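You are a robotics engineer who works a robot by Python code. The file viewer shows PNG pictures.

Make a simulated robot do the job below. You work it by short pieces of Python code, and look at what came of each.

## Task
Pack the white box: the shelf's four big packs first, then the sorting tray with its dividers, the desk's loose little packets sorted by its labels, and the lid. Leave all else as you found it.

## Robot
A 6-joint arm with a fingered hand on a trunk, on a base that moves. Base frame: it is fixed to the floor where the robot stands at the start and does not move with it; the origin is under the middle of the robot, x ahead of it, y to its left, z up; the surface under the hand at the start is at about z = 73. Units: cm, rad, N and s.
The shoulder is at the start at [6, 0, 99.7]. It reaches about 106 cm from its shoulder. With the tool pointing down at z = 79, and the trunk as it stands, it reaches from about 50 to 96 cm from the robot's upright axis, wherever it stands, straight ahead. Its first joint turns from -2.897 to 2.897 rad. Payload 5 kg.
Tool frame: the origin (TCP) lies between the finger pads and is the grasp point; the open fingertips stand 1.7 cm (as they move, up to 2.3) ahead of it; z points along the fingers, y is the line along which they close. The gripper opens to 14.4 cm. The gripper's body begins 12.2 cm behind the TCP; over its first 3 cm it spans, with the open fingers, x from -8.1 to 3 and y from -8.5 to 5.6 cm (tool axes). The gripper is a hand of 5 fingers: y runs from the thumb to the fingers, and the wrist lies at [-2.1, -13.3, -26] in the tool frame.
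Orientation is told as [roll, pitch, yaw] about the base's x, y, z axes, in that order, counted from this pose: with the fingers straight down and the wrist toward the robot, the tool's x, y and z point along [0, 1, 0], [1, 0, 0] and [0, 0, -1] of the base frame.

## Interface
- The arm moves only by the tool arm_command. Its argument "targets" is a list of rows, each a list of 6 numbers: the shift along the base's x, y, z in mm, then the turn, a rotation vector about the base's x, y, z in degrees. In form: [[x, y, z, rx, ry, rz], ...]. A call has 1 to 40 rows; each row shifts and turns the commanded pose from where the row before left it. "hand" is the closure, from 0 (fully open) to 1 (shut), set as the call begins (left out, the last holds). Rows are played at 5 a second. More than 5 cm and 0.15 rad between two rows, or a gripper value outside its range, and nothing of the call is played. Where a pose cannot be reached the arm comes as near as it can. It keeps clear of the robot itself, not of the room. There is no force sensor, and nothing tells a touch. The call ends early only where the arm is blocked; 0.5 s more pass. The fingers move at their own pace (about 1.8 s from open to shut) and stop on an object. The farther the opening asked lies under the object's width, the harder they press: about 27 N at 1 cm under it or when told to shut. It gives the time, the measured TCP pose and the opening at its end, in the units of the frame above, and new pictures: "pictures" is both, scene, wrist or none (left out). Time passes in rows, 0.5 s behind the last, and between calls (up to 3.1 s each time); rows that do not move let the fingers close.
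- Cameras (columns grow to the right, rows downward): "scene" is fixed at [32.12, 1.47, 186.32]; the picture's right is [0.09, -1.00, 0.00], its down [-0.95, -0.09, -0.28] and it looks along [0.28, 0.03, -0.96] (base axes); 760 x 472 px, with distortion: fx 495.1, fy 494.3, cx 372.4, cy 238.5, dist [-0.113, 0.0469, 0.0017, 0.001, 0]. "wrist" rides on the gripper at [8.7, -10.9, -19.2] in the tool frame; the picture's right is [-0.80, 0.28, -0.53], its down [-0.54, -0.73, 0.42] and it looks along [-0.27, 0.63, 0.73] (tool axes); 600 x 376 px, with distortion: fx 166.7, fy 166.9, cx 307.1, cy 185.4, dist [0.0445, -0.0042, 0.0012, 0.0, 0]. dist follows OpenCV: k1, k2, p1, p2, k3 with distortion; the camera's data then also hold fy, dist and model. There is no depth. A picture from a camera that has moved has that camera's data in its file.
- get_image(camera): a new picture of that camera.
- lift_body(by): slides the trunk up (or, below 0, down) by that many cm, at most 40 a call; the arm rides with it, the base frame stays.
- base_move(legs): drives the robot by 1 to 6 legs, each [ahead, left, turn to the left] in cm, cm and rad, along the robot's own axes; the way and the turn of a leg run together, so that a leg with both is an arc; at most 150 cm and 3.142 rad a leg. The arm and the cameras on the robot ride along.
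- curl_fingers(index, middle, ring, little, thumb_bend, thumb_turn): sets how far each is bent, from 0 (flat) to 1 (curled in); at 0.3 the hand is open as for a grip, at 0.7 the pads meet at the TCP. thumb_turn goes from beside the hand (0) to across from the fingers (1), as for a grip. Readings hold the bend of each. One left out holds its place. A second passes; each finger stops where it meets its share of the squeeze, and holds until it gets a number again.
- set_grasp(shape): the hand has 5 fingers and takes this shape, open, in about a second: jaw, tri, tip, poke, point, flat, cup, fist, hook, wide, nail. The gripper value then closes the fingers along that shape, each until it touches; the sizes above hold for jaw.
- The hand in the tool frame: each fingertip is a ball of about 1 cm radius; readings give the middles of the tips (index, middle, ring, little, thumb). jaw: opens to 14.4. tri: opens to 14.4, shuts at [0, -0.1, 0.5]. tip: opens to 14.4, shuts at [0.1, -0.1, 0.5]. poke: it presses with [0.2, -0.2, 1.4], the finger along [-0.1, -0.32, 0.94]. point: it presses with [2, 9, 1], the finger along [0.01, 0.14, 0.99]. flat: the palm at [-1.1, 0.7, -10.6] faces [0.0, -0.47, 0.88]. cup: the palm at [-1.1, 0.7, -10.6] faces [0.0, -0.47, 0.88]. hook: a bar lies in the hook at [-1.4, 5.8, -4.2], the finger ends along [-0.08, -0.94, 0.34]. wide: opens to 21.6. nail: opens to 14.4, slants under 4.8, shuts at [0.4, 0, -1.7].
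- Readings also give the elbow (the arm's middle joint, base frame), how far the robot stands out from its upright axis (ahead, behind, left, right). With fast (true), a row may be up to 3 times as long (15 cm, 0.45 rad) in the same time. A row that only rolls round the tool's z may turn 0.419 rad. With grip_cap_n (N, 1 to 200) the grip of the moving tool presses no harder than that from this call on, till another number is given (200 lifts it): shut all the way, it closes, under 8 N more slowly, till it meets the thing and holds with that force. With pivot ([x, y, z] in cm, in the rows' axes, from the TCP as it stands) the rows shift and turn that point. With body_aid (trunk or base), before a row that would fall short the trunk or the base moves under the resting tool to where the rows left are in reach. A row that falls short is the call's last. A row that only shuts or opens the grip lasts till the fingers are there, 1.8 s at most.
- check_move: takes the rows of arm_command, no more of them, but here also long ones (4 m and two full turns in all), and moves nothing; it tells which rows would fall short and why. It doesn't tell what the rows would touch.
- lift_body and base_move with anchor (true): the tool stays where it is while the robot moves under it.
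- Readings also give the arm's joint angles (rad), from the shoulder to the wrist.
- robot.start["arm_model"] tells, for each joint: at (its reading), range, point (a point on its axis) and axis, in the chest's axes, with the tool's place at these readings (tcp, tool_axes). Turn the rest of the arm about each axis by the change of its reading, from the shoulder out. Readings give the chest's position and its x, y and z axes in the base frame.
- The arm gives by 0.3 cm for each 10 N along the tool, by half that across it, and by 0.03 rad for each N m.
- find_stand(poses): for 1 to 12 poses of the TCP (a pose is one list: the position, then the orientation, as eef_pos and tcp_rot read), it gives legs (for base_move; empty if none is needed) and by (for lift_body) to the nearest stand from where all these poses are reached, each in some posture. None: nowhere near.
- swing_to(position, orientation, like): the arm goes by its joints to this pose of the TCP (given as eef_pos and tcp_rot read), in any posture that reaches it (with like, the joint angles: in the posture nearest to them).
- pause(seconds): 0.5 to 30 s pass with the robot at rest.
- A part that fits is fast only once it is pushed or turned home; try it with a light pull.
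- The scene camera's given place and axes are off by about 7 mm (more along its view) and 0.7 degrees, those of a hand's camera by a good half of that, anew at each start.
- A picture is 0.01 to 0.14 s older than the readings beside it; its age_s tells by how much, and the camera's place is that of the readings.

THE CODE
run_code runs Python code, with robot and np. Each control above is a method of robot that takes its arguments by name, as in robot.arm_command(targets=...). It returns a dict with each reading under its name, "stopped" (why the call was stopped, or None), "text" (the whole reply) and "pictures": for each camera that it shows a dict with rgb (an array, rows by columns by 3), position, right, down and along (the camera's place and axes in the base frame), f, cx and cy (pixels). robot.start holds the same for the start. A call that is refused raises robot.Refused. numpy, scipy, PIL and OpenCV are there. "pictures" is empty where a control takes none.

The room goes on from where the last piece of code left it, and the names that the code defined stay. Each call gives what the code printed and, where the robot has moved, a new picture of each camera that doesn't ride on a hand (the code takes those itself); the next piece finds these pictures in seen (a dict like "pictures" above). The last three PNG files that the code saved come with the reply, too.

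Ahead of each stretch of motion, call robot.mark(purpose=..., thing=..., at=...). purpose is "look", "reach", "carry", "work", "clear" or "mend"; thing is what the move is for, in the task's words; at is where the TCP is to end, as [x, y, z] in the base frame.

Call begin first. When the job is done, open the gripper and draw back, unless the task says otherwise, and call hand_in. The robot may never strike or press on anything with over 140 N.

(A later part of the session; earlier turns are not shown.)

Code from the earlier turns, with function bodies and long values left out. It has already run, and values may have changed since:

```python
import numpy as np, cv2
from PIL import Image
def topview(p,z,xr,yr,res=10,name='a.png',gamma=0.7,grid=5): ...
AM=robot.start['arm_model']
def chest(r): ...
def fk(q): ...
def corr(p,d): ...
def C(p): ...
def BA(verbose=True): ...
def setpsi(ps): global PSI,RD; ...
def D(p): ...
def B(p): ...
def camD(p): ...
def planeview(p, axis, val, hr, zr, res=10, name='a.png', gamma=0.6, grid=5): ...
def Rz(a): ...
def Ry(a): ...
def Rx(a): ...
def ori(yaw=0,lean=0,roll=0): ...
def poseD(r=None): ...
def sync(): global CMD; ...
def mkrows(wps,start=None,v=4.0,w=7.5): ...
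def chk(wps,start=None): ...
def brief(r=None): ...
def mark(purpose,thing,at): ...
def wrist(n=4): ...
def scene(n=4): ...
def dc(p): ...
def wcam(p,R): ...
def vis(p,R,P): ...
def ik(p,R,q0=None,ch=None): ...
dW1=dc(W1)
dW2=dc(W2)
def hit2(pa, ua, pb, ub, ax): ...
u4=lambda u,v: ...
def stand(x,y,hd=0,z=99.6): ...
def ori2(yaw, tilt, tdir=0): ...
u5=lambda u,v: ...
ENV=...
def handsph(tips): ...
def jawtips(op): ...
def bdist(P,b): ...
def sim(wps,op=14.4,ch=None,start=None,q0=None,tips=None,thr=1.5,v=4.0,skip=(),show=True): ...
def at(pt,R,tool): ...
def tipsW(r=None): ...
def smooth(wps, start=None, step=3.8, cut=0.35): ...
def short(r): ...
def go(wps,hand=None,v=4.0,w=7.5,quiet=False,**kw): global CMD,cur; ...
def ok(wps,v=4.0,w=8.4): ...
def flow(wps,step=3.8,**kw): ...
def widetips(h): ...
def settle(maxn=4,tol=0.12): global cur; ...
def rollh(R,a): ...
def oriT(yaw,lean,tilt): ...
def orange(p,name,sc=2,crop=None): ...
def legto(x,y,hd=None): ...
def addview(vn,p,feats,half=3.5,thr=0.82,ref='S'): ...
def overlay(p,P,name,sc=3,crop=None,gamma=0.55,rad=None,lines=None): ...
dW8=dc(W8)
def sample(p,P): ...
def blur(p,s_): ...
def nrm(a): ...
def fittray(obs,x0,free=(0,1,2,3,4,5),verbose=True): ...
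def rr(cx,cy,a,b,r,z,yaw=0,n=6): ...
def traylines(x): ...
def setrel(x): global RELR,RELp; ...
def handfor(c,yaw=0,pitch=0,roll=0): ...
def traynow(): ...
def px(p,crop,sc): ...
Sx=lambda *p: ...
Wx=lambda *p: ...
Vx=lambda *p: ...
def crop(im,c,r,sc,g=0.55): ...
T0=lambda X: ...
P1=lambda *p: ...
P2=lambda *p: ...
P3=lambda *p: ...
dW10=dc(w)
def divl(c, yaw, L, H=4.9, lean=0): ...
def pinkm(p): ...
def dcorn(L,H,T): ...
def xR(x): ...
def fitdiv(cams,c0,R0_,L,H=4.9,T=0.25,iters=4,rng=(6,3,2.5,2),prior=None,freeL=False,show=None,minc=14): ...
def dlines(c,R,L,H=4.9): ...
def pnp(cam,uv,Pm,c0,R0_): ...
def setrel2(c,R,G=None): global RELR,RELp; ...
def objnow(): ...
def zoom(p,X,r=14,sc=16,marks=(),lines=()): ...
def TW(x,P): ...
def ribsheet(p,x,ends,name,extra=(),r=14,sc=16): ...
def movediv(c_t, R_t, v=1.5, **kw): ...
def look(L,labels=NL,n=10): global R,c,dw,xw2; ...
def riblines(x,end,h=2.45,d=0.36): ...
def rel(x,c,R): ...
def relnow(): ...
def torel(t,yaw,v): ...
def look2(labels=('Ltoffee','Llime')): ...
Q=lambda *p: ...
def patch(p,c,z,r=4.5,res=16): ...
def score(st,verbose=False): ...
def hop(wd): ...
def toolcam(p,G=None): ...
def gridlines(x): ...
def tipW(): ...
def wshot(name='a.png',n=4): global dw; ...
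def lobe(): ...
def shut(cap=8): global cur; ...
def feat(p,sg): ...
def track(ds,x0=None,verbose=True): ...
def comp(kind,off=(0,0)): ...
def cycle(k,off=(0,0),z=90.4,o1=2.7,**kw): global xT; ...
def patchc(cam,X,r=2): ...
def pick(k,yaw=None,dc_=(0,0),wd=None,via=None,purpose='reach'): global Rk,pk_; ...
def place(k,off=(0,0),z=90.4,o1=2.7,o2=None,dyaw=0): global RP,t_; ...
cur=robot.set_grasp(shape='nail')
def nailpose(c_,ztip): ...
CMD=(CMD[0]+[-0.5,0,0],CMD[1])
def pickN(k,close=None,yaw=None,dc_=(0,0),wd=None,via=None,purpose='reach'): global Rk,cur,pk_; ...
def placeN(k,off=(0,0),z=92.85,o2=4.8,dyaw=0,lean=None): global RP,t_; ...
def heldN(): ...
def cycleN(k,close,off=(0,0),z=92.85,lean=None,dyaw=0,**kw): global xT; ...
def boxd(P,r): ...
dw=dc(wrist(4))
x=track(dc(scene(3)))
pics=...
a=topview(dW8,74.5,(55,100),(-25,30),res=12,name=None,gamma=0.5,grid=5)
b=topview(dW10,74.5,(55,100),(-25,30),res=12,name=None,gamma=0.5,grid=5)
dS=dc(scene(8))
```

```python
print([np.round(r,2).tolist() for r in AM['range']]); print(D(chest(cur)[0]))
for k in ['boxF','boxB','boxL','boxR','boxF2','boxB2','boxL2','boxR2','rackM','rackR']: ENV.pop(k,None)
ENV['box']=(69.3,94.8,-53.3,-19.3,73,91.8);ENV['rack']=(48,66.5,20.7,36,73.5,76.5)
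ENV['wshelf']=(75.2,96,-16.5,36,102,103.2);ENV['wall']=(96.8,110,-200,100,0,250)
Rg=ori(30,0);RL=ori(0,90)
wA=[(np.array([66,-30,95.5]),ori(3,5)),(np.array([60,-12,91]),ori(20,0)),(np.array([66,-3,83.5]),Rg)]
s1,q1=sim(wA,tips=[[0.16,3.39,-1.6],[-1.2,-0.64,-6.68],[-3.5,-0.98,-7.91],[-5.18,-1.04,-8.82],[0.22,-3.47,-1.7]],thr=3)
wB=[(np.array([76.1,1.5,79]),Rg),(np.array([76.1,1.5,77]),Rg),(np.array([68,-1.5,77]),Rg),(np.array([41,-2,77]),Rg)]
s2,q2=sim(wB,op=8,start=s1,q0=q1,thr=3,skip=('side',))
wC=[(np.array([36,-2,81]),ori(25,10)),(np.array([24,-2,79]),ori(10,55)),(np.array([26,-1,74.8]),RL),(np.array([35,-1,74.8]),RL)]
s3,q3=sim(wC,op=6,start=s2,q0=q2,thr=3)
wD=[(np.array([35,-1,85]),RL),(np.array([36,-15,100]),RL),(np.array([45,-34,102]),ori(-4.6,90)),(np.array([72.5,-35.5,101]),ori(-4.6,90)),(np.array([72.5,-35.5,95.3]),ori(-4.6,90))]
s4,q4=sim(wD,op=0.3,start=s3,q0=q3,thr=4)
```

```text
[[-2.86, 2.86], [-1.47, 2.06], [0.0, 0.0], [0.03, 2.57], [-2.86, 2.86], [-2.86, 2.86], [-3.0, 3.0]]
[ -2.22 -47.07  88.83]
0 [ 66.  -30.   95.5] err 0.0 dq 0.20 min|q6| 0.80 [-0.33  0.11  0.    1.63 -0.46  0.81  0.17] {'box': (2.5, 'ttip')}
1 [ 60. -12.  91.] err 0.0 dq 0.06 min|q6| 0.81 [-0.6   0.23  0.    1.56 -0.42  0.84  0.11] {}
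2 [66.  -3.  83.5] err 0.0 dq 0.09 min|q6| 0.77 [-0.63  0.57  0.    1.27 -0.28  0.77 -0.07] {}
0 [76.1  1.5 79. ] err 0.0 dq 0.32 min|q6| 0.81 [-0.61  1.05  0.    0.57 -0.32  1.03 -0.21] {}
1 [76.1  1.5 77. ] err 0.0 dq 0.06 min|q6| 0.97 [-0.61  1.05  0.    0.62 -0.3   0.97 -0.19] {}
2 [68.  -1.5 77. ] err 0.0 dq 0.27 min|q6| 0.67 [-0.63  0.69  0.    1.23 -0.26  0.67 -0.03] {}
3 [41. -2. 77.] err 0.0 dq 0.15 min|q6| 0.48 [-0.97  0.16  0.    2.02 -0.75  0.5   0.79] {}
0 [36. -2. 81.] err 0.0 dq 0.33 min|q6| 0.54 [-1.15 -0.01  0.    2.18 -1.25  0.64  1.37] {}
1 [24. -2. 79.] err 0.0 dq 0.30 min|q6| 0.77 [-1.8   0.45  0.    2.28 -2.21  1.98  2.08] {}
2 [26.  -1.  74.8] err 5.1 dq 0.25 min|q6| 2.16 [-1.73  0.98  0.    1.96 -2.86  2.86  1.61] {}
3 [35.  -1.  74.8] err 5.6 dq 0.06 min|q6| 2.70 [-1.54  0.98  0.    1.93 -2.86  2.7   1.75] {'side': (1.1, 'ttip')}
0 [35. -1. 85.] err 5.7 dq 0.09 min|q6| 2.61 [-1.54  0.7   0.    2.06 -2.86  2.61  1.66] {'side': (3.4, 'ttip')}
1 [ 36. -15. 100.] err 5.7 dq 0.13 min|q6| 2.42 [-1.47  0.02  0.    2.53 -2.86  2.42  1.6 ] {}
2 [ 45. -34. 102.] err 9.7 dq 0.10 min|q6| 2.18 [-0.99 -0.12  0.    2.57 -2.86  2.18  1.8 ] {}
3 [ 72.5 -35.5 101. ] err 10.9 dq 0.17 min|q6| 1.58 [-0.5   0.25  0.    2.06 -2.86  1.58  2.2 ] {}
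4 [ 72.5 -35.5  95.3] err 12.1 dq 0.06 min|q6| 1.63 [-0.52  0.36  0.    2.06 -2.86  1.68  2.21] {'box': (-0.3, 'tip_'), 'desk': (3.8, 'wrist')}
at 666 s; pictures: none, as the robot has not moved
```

```python
cp,cR=chest(cur)
def chz(dz,dx=0,dy=0): return (cp+B(np.array([dx,dy,0.]))+[0,0,dz],cR)
print('A flipped')
for dz in (0,-15):
  for p_,y_ in (([26,-1,74.8],0),([35,-1,74.8],0),([36,-15,100],0),([72.5,-35.5,101],-4.6),([72.5,-35.5,95.3],-4.6)):
    q,e,pts=ik(np.array(p_,float),ori(y_,90),[-1,0.8,0,1.9,0.5,-2,-0.8],chz(dz));print(dz,p_,q.round(2),round(e,1))
print('B')
for dz in (0,-10):
 for ln in (-90,-60):
  for p_,y_ in (([26,-1,74.8],0),([35,-1,74.8],0),([36,-15,100],0),([50,-35.5,101],-4.6),([72.5,-35.5,101],-4.6),([72.5,-35.5,95.3],-4.6)):
    q,e,pts=ik(np.array(p_,float),ori(180+y_,ln),[-1,0.3,0,1.9,-1,1,-2],chz(dz));print(dz,ln,p_,q.round(2),round(e,1))
print(AM)
```

```text
A flipped
0 [26, -1, 74.8] [-1.71  0.98  0.    1.96  2.83 -2.86  1.05] 5.0
0 [35, -1, 74.8] [-1.5   1.01  0.    1.92  2.63 -2.86  1.05] 3.7
0 [36, -15, 100] [-1.4   0.18  0.    2.54  2.4  -2.86  0.82] 0.5
0 [72.5, -35.5, 101] [-0.3   0.42  0.    2.13  0.95 -2.03  0.48] 0.0
0 [72.5, -35.5, 95.3] [-0.3   0.56  0.    2.11  1.06 -2.21  0.62] 0.0
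-15 [26, -1, 74.8] [-1.69  0.59  0.    2.13  2.66 -2.86  0.78] 4.1
-15 [35, -1, 74.8] [-1.49  0.65  0.    2.09  2.5  -2.86  0.83] 1.8
-15 [36, -15, 100] [-1.4  -0.22  0.    2.46  1.78 -2.3  -0.07] 0.0
-15 [72.5, -35.5, 101] [-0.3   0.13  0.    2.06  0.74 -1.56  0.17] 0.0
-15 [72.5, -35.5, 95.3] [-0.3   0.23  0.    2.1   0.81 -1.73  0.28] 0.0
B
0 -90 [26, -1, 74.8] [-1.68  0.49  0.    1.99 -1.46  1.32 -1.12] 0.0
0 -90 [35, -1, 74.8] [-1.49  0.5   0.    1.98 -1.54  1.19 -1.13] 0.0
0 -90 [36, -15, 100] [-1.42 -0.25  0.    2.18 -1.41  1.45 -1.79] 0.0
0 -90 [50, -35.5, 101] [-0.69 -0.54  0.    2.37 -1.13  0.88 -2.13] 0.0
0 -90 [72.5, -35.5, 101] [-0.38  0.05  0.    1.85 -0.94  0.57 -2.29] 0.0
0 -90 [72.5, -35.5, 95.3] [-0.38  0.1   0.    1.94 -1.13  0.47 -2.02] 0.0
0 -60 [26, -1, 74.8] [-1.47  0.29  0.    1.94 -0.8   1.08 -1.67] 0.0
0 -60 [35, -1, 74.8] [-1.29  0.34  0.    1.87 -0.78  1.01 -1.83] 0.0
0 -60 [36, -15, 100] [-1.16 -0.2   0.    1.86 -0.84  1.57 -2.42] 0.0
0 -60 [50, -35.5, 101] [-0.49 -0.31  0.    1.93 -0.62  1.39 -2.95] 0.0
0 -60 [72.5, -35.5, 101] [-0.35  0.26  0.    1.35 -0.59  1.32 -3.  ] 2.6
0 -60 [72.5, -35.5, 95.3] [-0.33  0.28  0.    1.44 -0.53  1.21 -3.  ] 1.2
-10 -90 [26, -1, 74.8] [-1.68  0.31  0.    1.96 -1.43  1.46 -1.37] 0.0
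-10 -90 [35, -1, 74.8] [-1.49  0.31  0.    1.95 -1.46  1.3  -1.39] 0.0
-10 -90 [36, -15, 100] [-1.42 -0.29  0.    1.97 -1.42  1.63 -2.08] 0.0
-10 -90 [50, -35.5, 101] [-0.69 -0.55  0.    2.14 -1.03  1.09 -2.43] 0.0
-10 -90 [72.5, -35.5, 101] [-0.38  0.02  0.    1.64 -0.77  0.79 -2.62] 0.0
-10 -90 [72.5, -35.5, 95.3] [-0.38  0.03  0.    1.77 -0.84  0.66 -2.45] 0.0
-10 -60 [26, -1, 74.8] [-1.47  0.17  0.    1.83 -0.82  1.33 -1.88] 0.0
-10 -60 [35, -1, 74.8] [-1.29  0.22  0.    1.77 -0.79  1.26 -2.03] 0.0
-10 -60 [36, -15, 100] [-1.16 -0.16  0.    1.58 -0.96  1.88 -2.64] 0.0
-10 -60 [50, -35.5, 101] [-0.54 -0.28  0.    1.69 -0.75  1.64 -3.  ] 1.9
-10 -60 [72.5, -35.5, 101] [-0.38  0.25  0.    1.19 -0.69  1.48 -3.  ] 5.6
-10 -60 [72.5, -35.5, 95.3] [-0.36  0.25  0.    1.28 -0.64  1.39 -3.  ] 3.8
{'at': [0.91071, -0.11589, 0.0, 2.12895, 0.44331, 0.96779, -1.57429], 'range': [[-2.86234, 2.86234], [-1.46608, 2.05949], [0.0, 0.0], [0.03491, 2.56563], [-2.86234, 2.86234], [-2.86234, 2.86234], [-3.00197, 3.00197]], 'point': [[5.98, 0.02, -17.14], [5.97, 0.03, 0.03], [5.22, 1.0, 10.57], [5.84, 0.2, 35.61], [14.14, -10.5, 33.54], [29.61, -30.42, 21.61], [33.82, -30.42, 16.02]], 'axis': [[0.0003, -0.0003, -1.0], [0.7899, 0.6132, 0.0001], [0.0, 0.0, 0.0], [0.7899, 0.6132, 0.0001], [0.5543, -0.714, -0.4277], [0.9925, -0.0029, 0.1219], [0.602, -0.0003, -0.7985]], 'slides': [False, False, False, False, False, False, False], 'tcp': [42.95, -28.3, -4.41], 'tool_axes': [[0.0, 1.0, -0.0004], [1.0, 0.0, 0.0002], [0.0002, -0.0004, -1.0]]}
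at 666 s; pictures: none, as the robot has not moved
```

```python
mark('reach','lid',[76.1,1.5,77])
flow(wA)
dwL0=dc(wrist(5))
cur=robot.set_grasp(shape='jaw');brief();print(cur['fingertips'])
dwL=dc(wrist(6));dSL=dc(scene(6))
overlay(dwL,[],'a.png',3,(100,40,500,376),gamma=0.6)
topview(dwL,74.5,(58,98),(-22,28),res=20,name='b.png',gamma=0.6,grid=5);
```

```text
t 669.1 tcp [66.15 -2.87 83.32] err [ 0.15  0.13 -0.18] rot err [0.02 0.54 0.05] open 4.51 q [-0.63, 0.574, 0.0, 1.258, -0.269, 0.78, -0.086] trunk [-29.9, 29.1]  
t 670.0 tcp [66.15 -2.87 83.28] err [ 0.15  0.13 -0.22] rot err [0.02 0.54 0.05] open 13.26 q [-0.63, 0.574, 0.0, 1.257, -0.267, 0.78, -0.087] trunk [-29.9, 29.1]  
[[0.65, 7.69, 0.65], [-1.6, 7.33, 0.54], [-3.86, 7.39, 0.16], [-6.08, 6.99, -2.16], [0.08, -8.16, 0.35]]
at 670 s; pictures: scene, a.png, b.png
```

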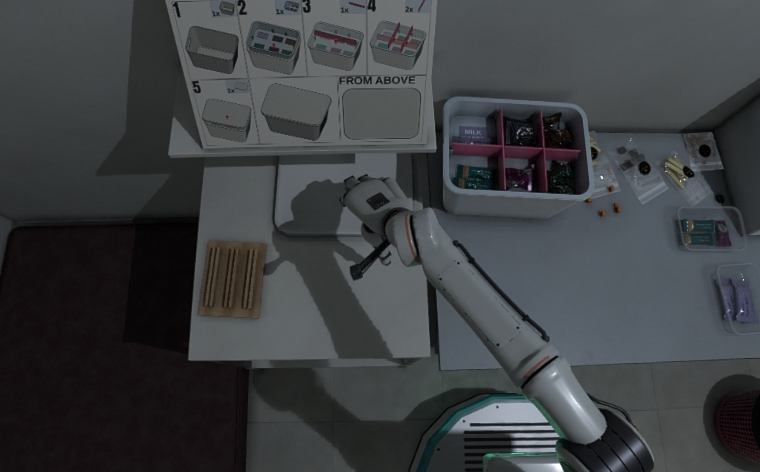

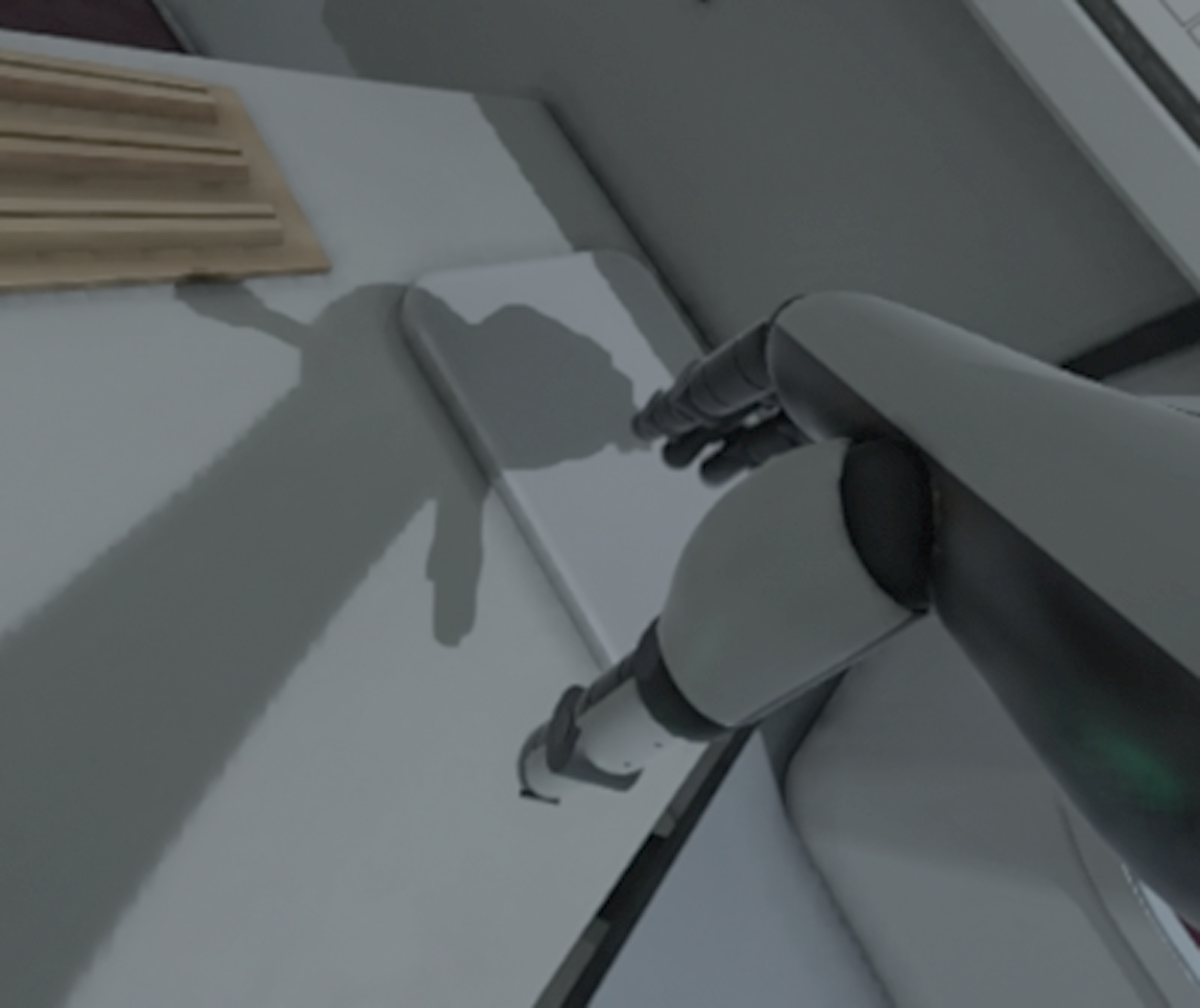

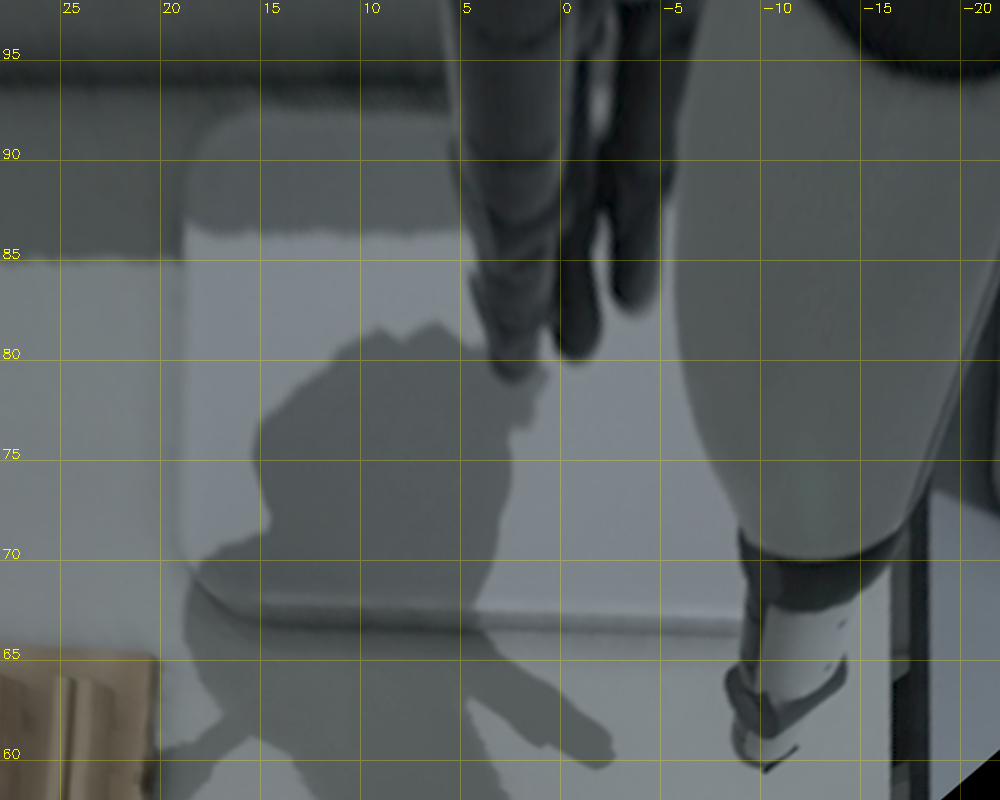

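```python
def prof(cam,z,xr,yr,ax):
    im=topview(cam,z,xr,yr,res=20,name=None,gamma=1,grid=0).astype(float).mean(2)
    if ax==0: return np.arange(xr[1],xr[0],-1/20)[:im.shape[0]],im.mean(1)
    return np.arange(yr[1],yr[0],-1/20)[:im.shape[1]],im.mean(0)
def half(s,v):
    m=(v[:8].mean()+v[-8:].mean())/2;i=np.where(np.diff(np.sign(v-m)))[0][0];return s[i]+(s[i+1]-s[i])*(m-v[i])/(v[i+1]-v[i])
res=[]
for nm_,cam in (('scene',dS),('wL',dwL),('w10',dW10),('w8',dW8)):
    a=half(*prof(cam,73.5,(84,88.6 if nm_=='scene' else 90),(21,25),0));b=half(*prof(cam,73.5,(84.5,88.6 if nm_=='scene' else 90),(13,17),0))
    t=(b-cam['position'][0])/(cam['position'][2]-73.5);print(nm_,a,b,b-a,t);res.append((t,b-a))
res=np.array(res);print(np.polyfit(res[:,0],res[:,1],1))
import matplotlib
matplotlib.use('Agg');import matplotlib.pyplot as plt
fig,ax=plt.subplots(2,2,figsize=(12,8))
for cam,l in ((dS,'scene'),(dwL,'wL'),(dW10,'w10')):
    ax[0,0].plot(*prof(cam,73.5,(64,71),(-5,-2),0),label=l);ax[0,1].plot(*prof(cam,73.5,(90,99),(8,13),0),label=l)
    ax[1,0].plot(*prof(cam,73.5,(77,82),(16,23),1),label=l);ax[1,1].plot(*prof(cam,73.5,(71,75),(-17,-10),1),label=l)
for a in ax.flat:a.grid();a.legend()
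plt.savefig('a.png')
```

```text
scene 85.94116219008279 86.12690784737235 0.1857456572895586 0.47521760477478914
wL 86.17944711538483 87.49458302650972 1.3151359111248837 1.2093214458123598
w10 85.98795720880705 86.71566042191455 0.7277032131075032 0.8344833675908084
w8 85.97997871863822 87.20153654485065 1.2215578262124325 1.1106867031005263
[ 1.58 -0.57]
Traceback (most recent call last):
  File "code225", line 12, in <module>
    import matplotlib
ModuleNotFoundError: No module named 'matplotlib'
at 670 s; pictures: none, as the robot has not moved
```

```python
hp=np.array([76.4,2.3,78.9])
flow([(np.array([74,1,81]),Rg),(hp,Rg)],hand=0.42,grip_cap_n=30)
print(cur['fingertips']);print(tipsW().round(2))
dwL2=dc(wrist(5));overlay(dwL2,[],'a.png',3,(100,40,500,376),gamma=0.6)
```

```text
t 673.7 tcp [76.47  2.45 78.75] err [ 0.07  0.15 -0.15] rot err [-0.1   0.74 -0.  ] open 7.76 q [-0.609, 1.159, 0.0, 0.368, -0.347, 1.147, -0.244] trunk [-29.9, 29.1]  
[[0.92, 4.76, 0.62], [-1.66, 5.2, 0.57], [-3.88, 5.34, -0.03], [-5.94, 5.62, -1.65], [-0.04, -4.69, 0.47]]
[[80.12  5.62 78.08]
 [81.79  3.61 78.11]
 [83.03  1.76 78.7 ]
 [84.33  0.12 80.3 ]
 [72.42  0.07 78.34]]
at 674 s; pictures: scene, a.png
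```

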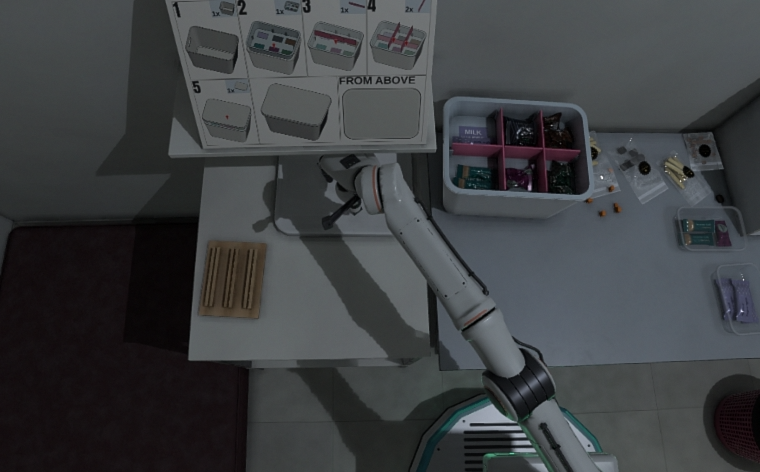

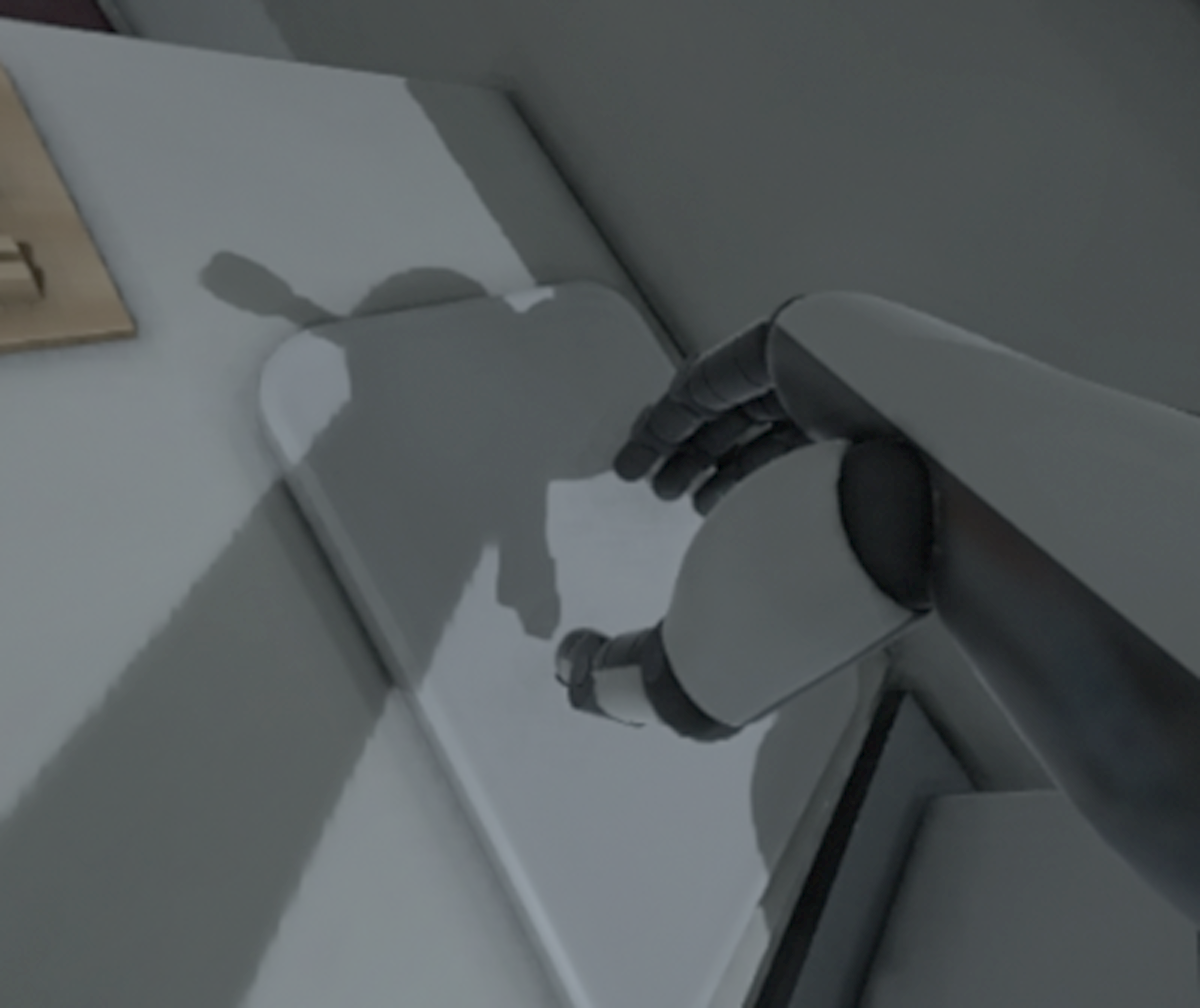

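```python
Rg=ori(30,1.0)
go([(hp+[0,0,-1.6],Rg,0.8),(hp+[0,0,-2.3],Rg,0.35)])
print(cur['fingertips']);print(tipsW().round(2))
```

```text
t 674.9 tcp [76.53  2.44 76.48] err [ 0.13  0.14 -0.12] rot err [-0.07  0.58  0.06] open 8.32 q [-0.609, 1.086, 0.0, 0.56, -0.3, 0.981, -0.188] trunk [-29.9, 29.1]  
[[0.91, 5.14, 0.58], [-1.61, 5.2, 0.47], [-3.83, 5.17, -0.03], [-5.94, 5.62, -1.65], [-0.04, -5.3, 0.4]]
[[80.52  5.81 75.94]
 [81.84  3.66 76.05]
 [82.92  1.72 76.54]
 [84.36  0.1  78.15]
 [71.96 -0.24 76.04]]
at 675 s; pictures: scene
```

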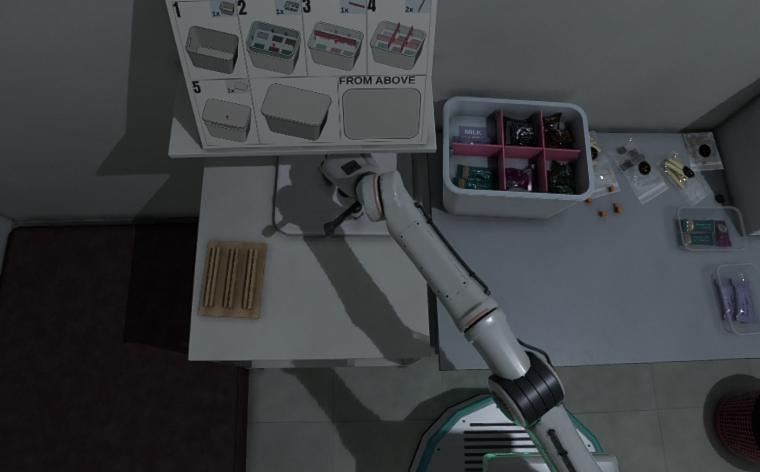

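```python
dS2=dc(scene(6))
a=topview(dSL,75,(35,90),(-25,42),res=10,name=None,gamma=0.6,grid=5);b=topview(dS2,75,(35,90),(-25,42),res=10,name=None,gamma=0.6,grid=5)
Image.fromarray(np.hstack([a,b])).save('a.png')
d=(dS2['rgb'].astype(float)-dSL['rgb'].astype(float)*dS2['rgb'][380:,:150].mean()/dSL['rgb'][380:,:150].mean())
Image.fromarray(np.clip(128+5*d,0,255).astype(np.uint8)[80:400,150:620]).resize((1410,960),Image.LANCZOS).save('b.png')
dw=dc(wrist(5));overlay(dw,[],'c.png',5,(230,150,400,320),gamma=0.6)
```

```text
at 675 s; pictures: a.png, b.png, c.png
```

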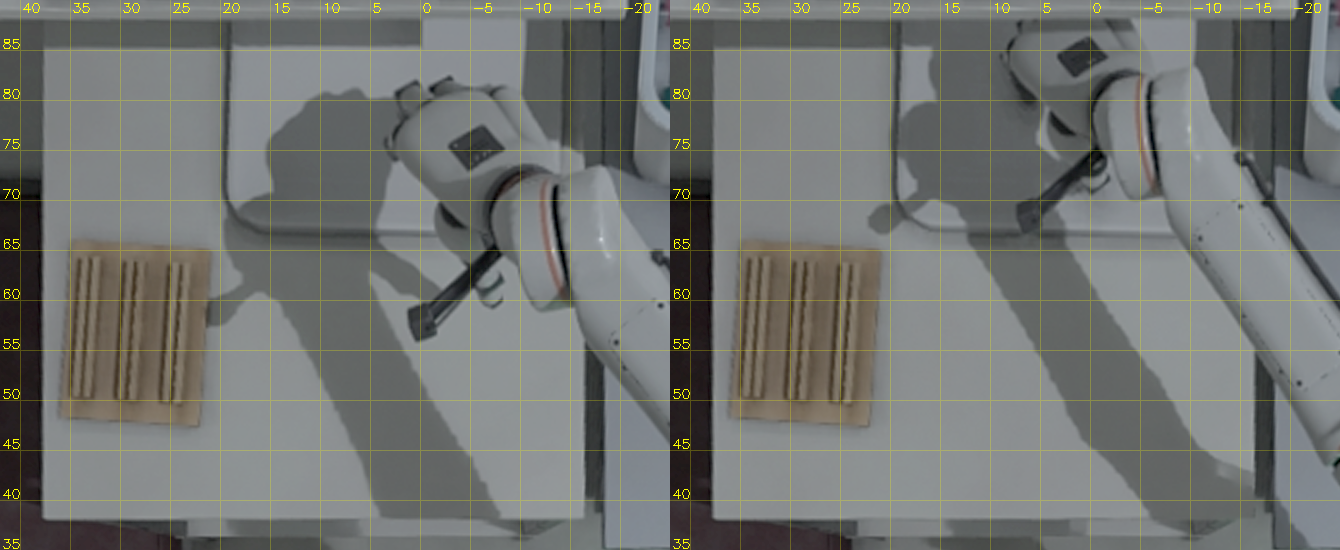

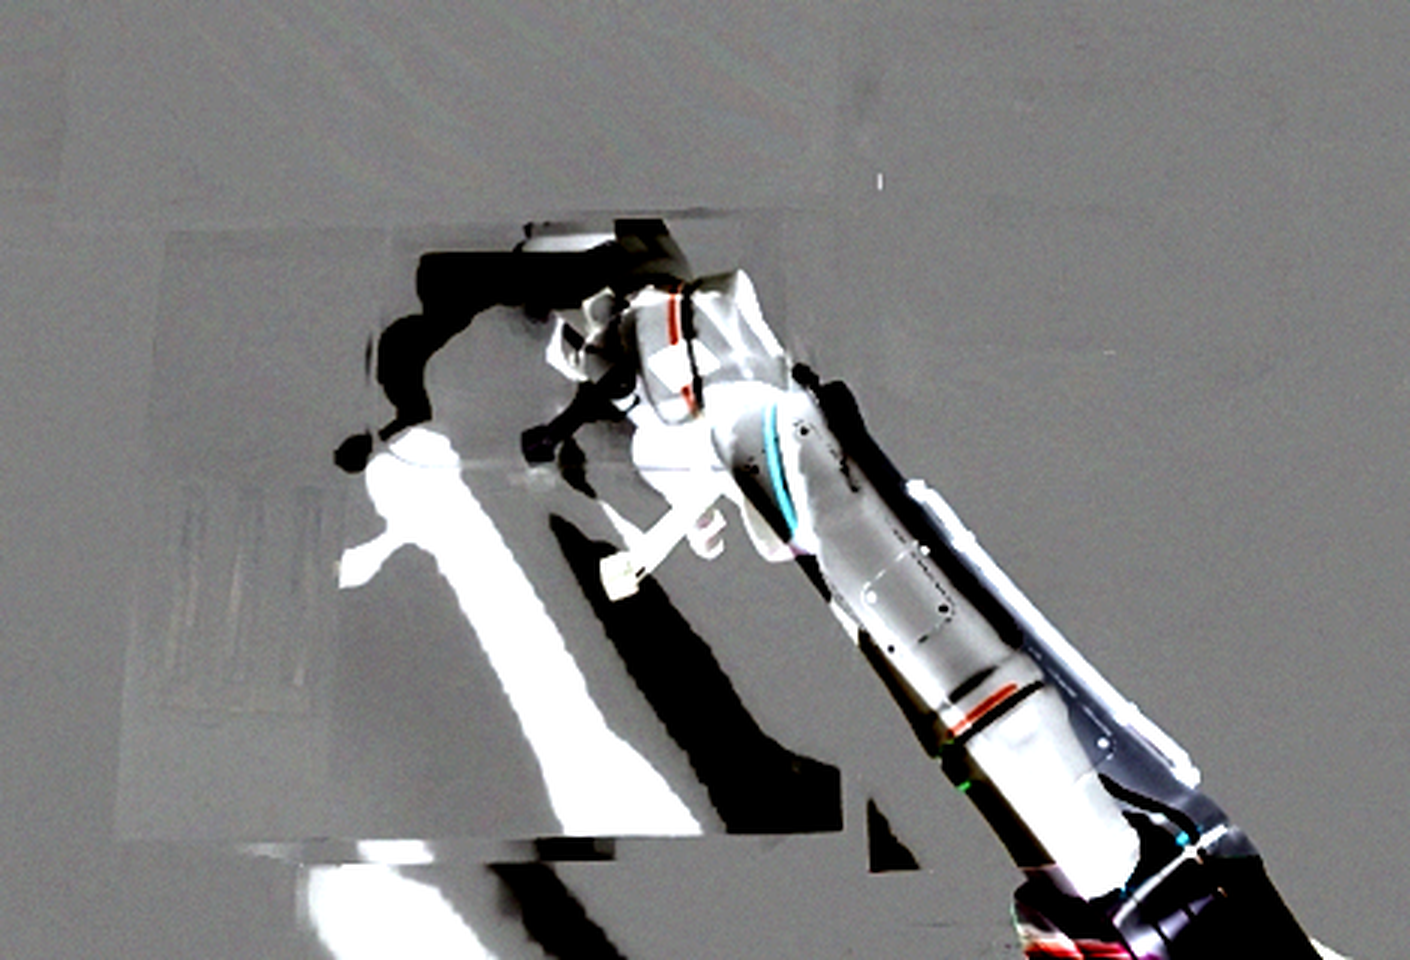

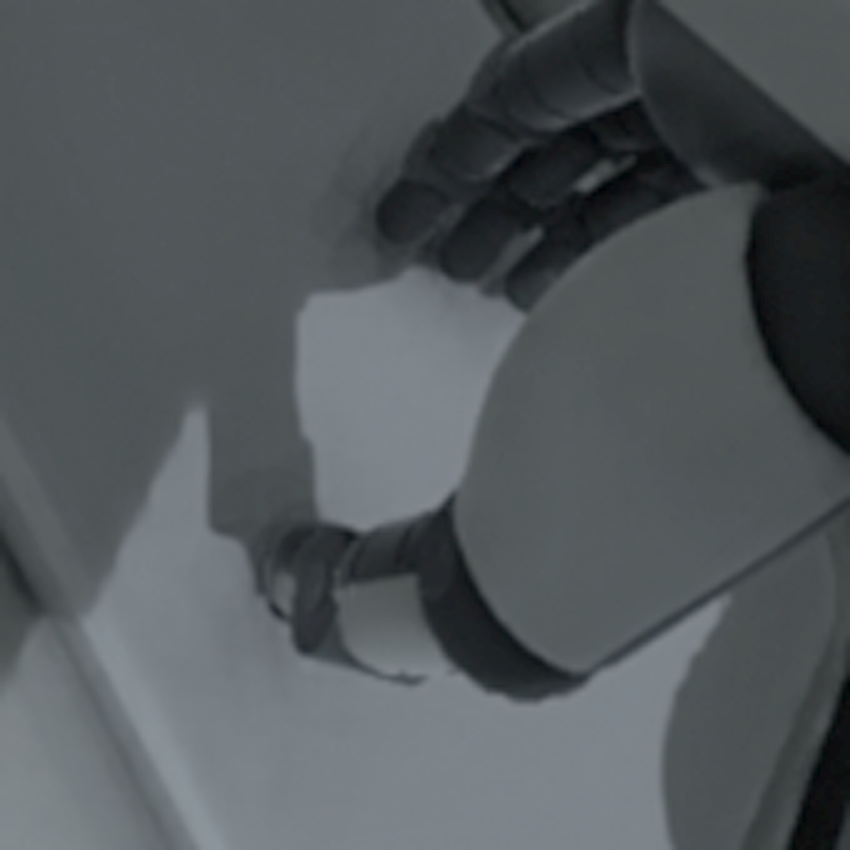

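```python
zd=CMD[0][2]-0.2
mark('work','lid',[41.0,-1.7,zd])
go([(np.array([76.0,2.0,zd]),Rg,0.6),(np.array([70,-0.9,zd]),Rg,1.5),(np.array([62,-1.7,zd]),Rg,2.0)])
print(cur['fingertips']);print(tipsW().round(2))
dS2=dc(scene(4));topview(dS2,75,(28,90),(-28,40),res=14,name='a.png',gamma=0.6,grid=5);
```

```text
t 677.5 tcp [62.21 -1.56 76.33] err [ 0.21  0.14 -0.07] rot err [ 0.07 -0.13  0.11] open 8.33 q [-0.688, 0.541, 0.0, 1.494, -0.321, 0.522, 0.143] trunk [-29.9, 29.1]  
[[0.81, 5.19, 0.56], [-1.63, 5.07, 0.58], [-3.83, 5.17, -0.03], [-5.94, 5.62, -1.65], [0.0, -5.4, 0.37]]
[[66.31  1.75 75.87]
 [67.43 -0.42 75.85]
 [68.61 -2.28 76.46]
 [70.03 -3.9  78.09]
 [57.55 -4.27 75.85]]
at 677 s; pictures: scene, a.png
```

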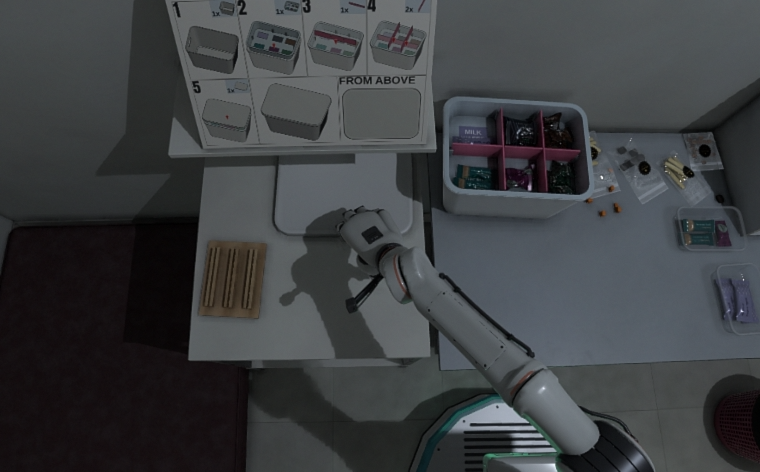

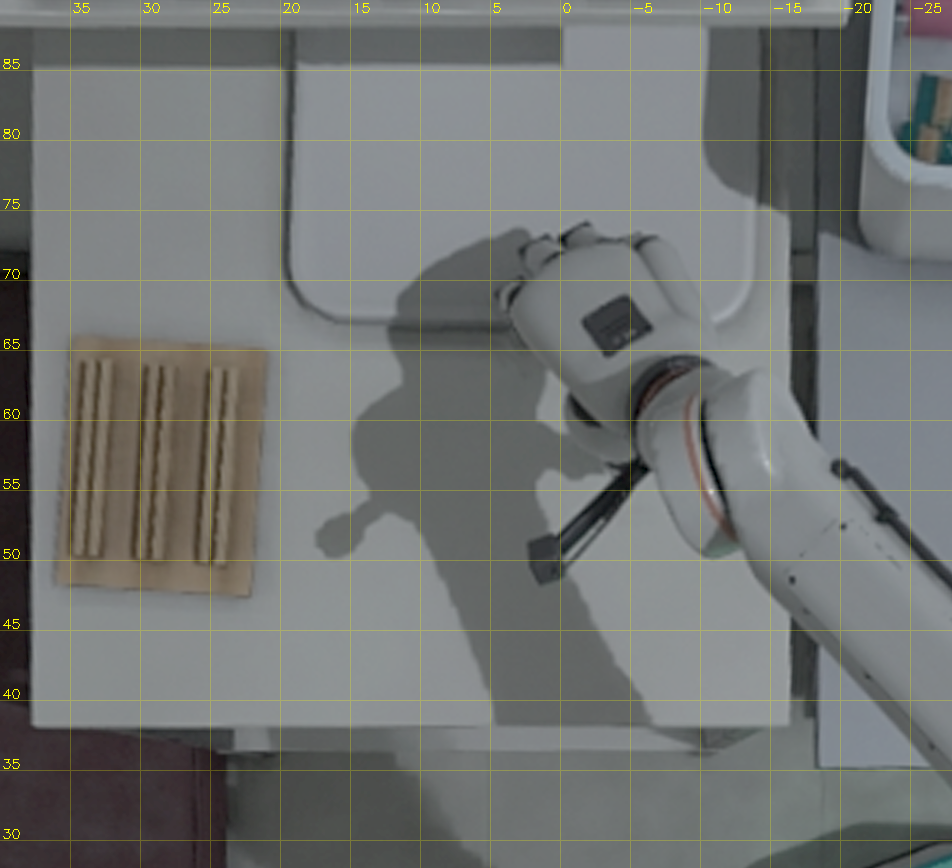

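```python
def plot(series,name,W=700,H=300):
    ims=[]
    for ss in series:
        im=np.full((H,W,3),255,np.uint8);x0=min(s[0].min() for s in ss);x1=max(s[0].max() for s in ss);y0=min(s[1].min() for s in ss);y1=max(s[1].max() for s in ss)
        for g in np.arange(np.ceil(x0),x1,1):
            c=int((g-x0)/(x1-x0)*W);cv2.line(im,(c,0),(c,H),(210,210,210),1);cv2.putText(im,'%g'%g,(c+2,12),0,0.4,(0,0,0),1)
        for s,col in zip(ss,[(255,0,0),(0,140,0),(0,0,255),(200,120,0),(0,0,0)]):
            cv2.polylines(im,[np.c_[(s[0]-x0)/(x1-x0)*W,H-10-(s[1]-y0)/(y1-y0)*(H-30)].astype(np.int32)],False,col,1,cv2.LINE_AA)
        ims.append(im)
    if len(ims)%2: ims.append(ims[-1]*0+255)
    Image.fromarray(np.vstack([np.hstack(ims[i:i+2]) for i in range(0,len(ims),2)])).save(name)
nrm=lambda s:(s[0],s[1]/s[1].max())
plot([[nrm(prof(c,75,(63,70),(13,15),0)) for c in (dS,dS2)],[nrm(prof(c,75,(76,82),(16,23),1)) for c in (dS,dS2)],[nrm(prof(c,75,(70,73),(-17,-10),1)) for c in (dS,dS2)],
      [nrm(prof(c,75,(63,70),(-6,-3),0)) for c in (dS,dwL,dW10,dwL2)]],'a.png')
dw=dc(wrist(5));overlay(dw,[],'c.png',5,(230,150,400,320),gamma=0.6)
```

```text
at 677 s; pictures: a.png, c.png
```

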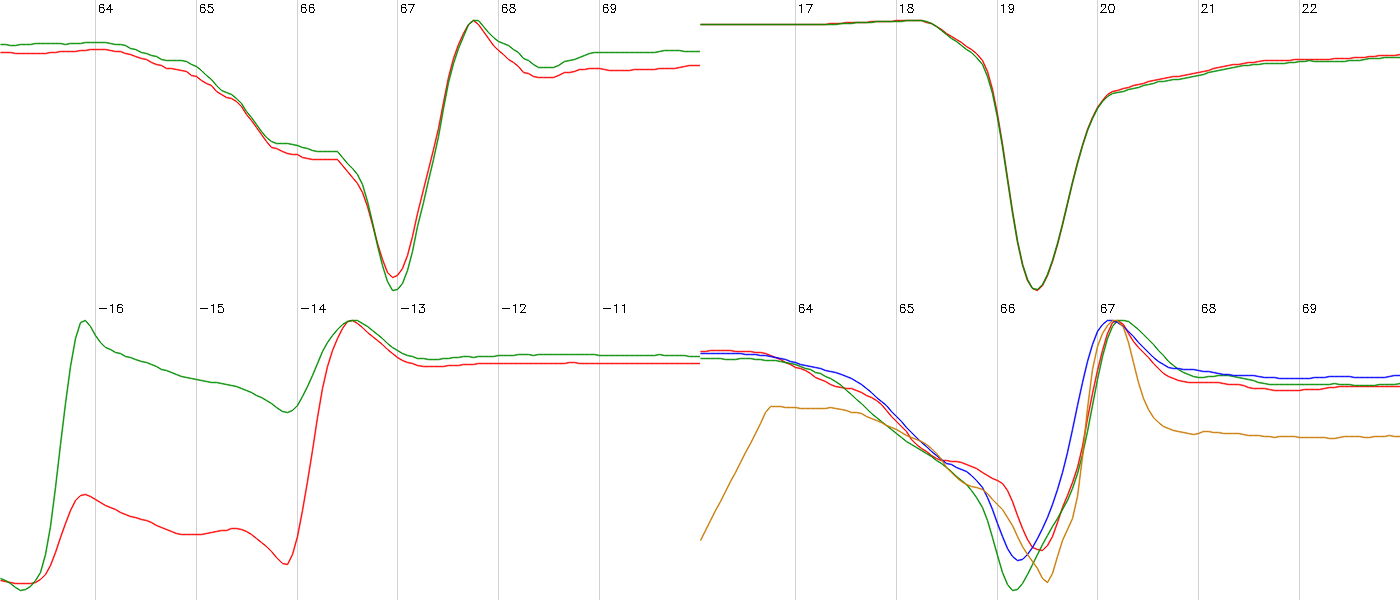

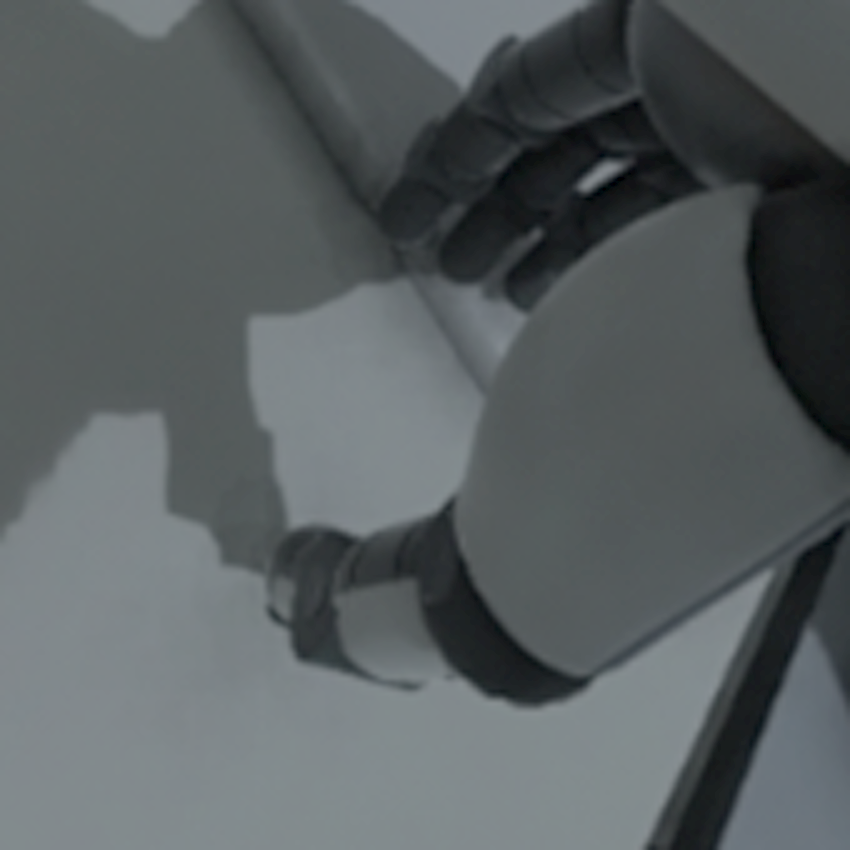

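```python
mark('mend','lid',[76.2,2.3,75.8])
flow([(np.array([64,-1.1,77.8]),Rg),(np.array([76.2,2.3,77.8]),Rg),(np.array([76.2,2.3,76.8]),Rg)],quiet=True)
print(poseD(cur)[0]-CMD[0],tipsW().round(2)[:,2])
go([(np.array([76.2,2.3,75.8]),Rg,0.35)])
print(cur['fingertips']);print(tipsW().round(2))
```

```text
[ 0.06 -0.02 -0.14] [76.12 76.09 76.7  78.31 76.27]
t 680.1 tcp [76.23  2.38 76.41] err [0.03 0.08 0.61] rot err [-0.05  0.66  0.12] open 8.37 q [-0.613, 1.072, 0.0, 0.588, -0.298, 0.967, -0.18] trunk [-29.9, 29.1]  
[[0.81, 5.19, 0.56], [-1.64, 5.21, 0.62], [-3.83, 5.17, -0.03], [-5.94, 5.62, -1.65], [0.0, -5.4, 0.37]]
[[80.31  5.68 75.89]
 [81.56  3.58 75.82]
 [82.62  1.66 76.46]
 [84.06  0.04 78.07]
 [71.56 -0.33 76.  ]]
at 680 s; pictures: scene
```

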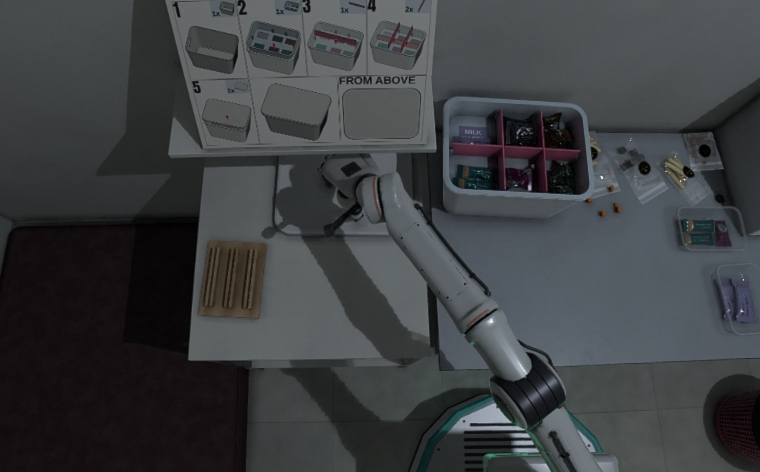

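```python
zd=76.1
mark('work','lid',[41.0,-1.7,76.4])
go([(np.array([75.6,2.0,zd]),Rg,0.7),(np.array([71.5,-0.2,zd]),Rg,1.2)])
print(cur['fingertips']);print(tipsW().round(2))
dS2=dc(scene(4));topview(dS2,75,(28,90),(-28,40),res=14,name='a.png',gamma=0.6,grid=5);
```

```text
t 681.8 tcp [71.67 -0.15 76.43] err [0.17 0.05 0.33] rot err [0.19 0.01 0.17] open 8.74 q [-0.618, 0.808, 0.0, 1.056, -0.246, 0.71, -0.082] trunk [-29.9, 29.1]  
[[0.81, 5.19, 0.56], [-1.6, 5.3, 0.52], [-3.83, 5.17, -0.03], [-5.94, 5.62, -1.65], [-0.02, -5.52, 0.38]]
[[75.76  3.16 75.97]
 [77.07  1.13 76.01]
 [78.07 -0.87 76.55]
 [79.49 -2.49 78.17]
 [66.92 -2.94 75.95]]
at 682 s; pictures: scene, a.png
```

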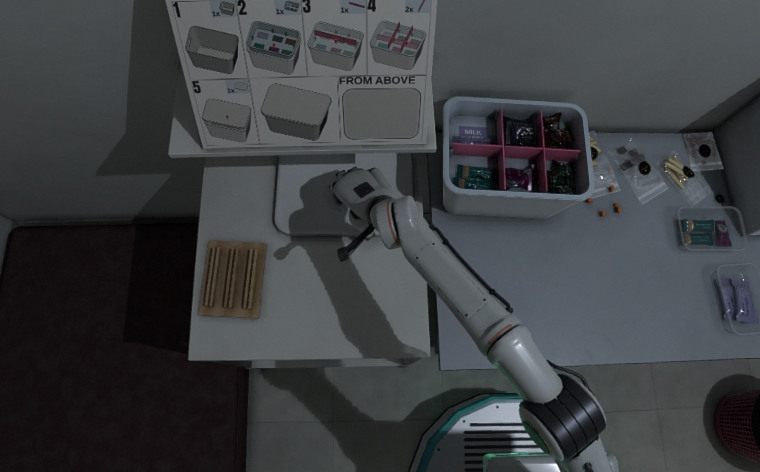

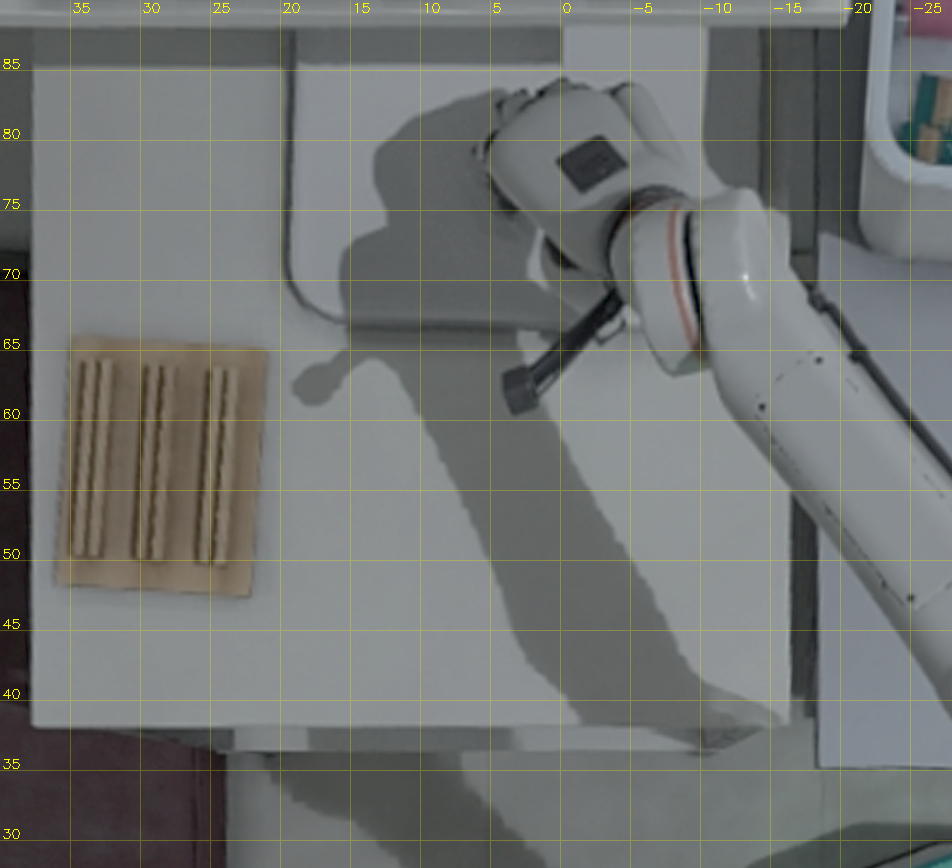

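```python
Rg=ori(25,0)
hf=at([77,2.3,76],Rg,[-1.1,14.8,-2.8])[0];print(hf)
mark('mend','lid',hf)
flow([(CMD[0]+[-0.5,0,2.2],None),(np.r_[hf[:2],78.0],Rg)],quiet=True)
cur=robot.set_grasp(shape='flat');brief()
print(cur['fingertips']);print(tipsW().round(2))
dw=dc(wrist(3));overlay(dw,[],'a.png',3,(100,40,500,376),gamma=0.6)
```

```text
[63.12 -2.96 73.2 ]
t 683.8 tcp [63.09 -2.93 77.85] err [-0.03  0.03 -0.15] rot err [0.35 0.48 0.01] open 13.65 q [-0.675, 0.538, 0.0, 1.454, -0.394, 0.614, 0.222] trunk [-29.9, 29.1]  
[[1.57, 13.09, -2.96], [-1.57, 14.74, -2.53], [-4.49, 13.11, -2.63], [-7.72, 10.42, -4.7], [6.43, 7.72, -6.64]]
[[74.32  4.01 80.76]
 [77.14  1.86 80.29]
 [76.89 -1.47 80.37]
 [75.84 -5.55 82.43]
 [67.43  6.12 84.51]]
at 684 s; pictures: scene, a.png
```

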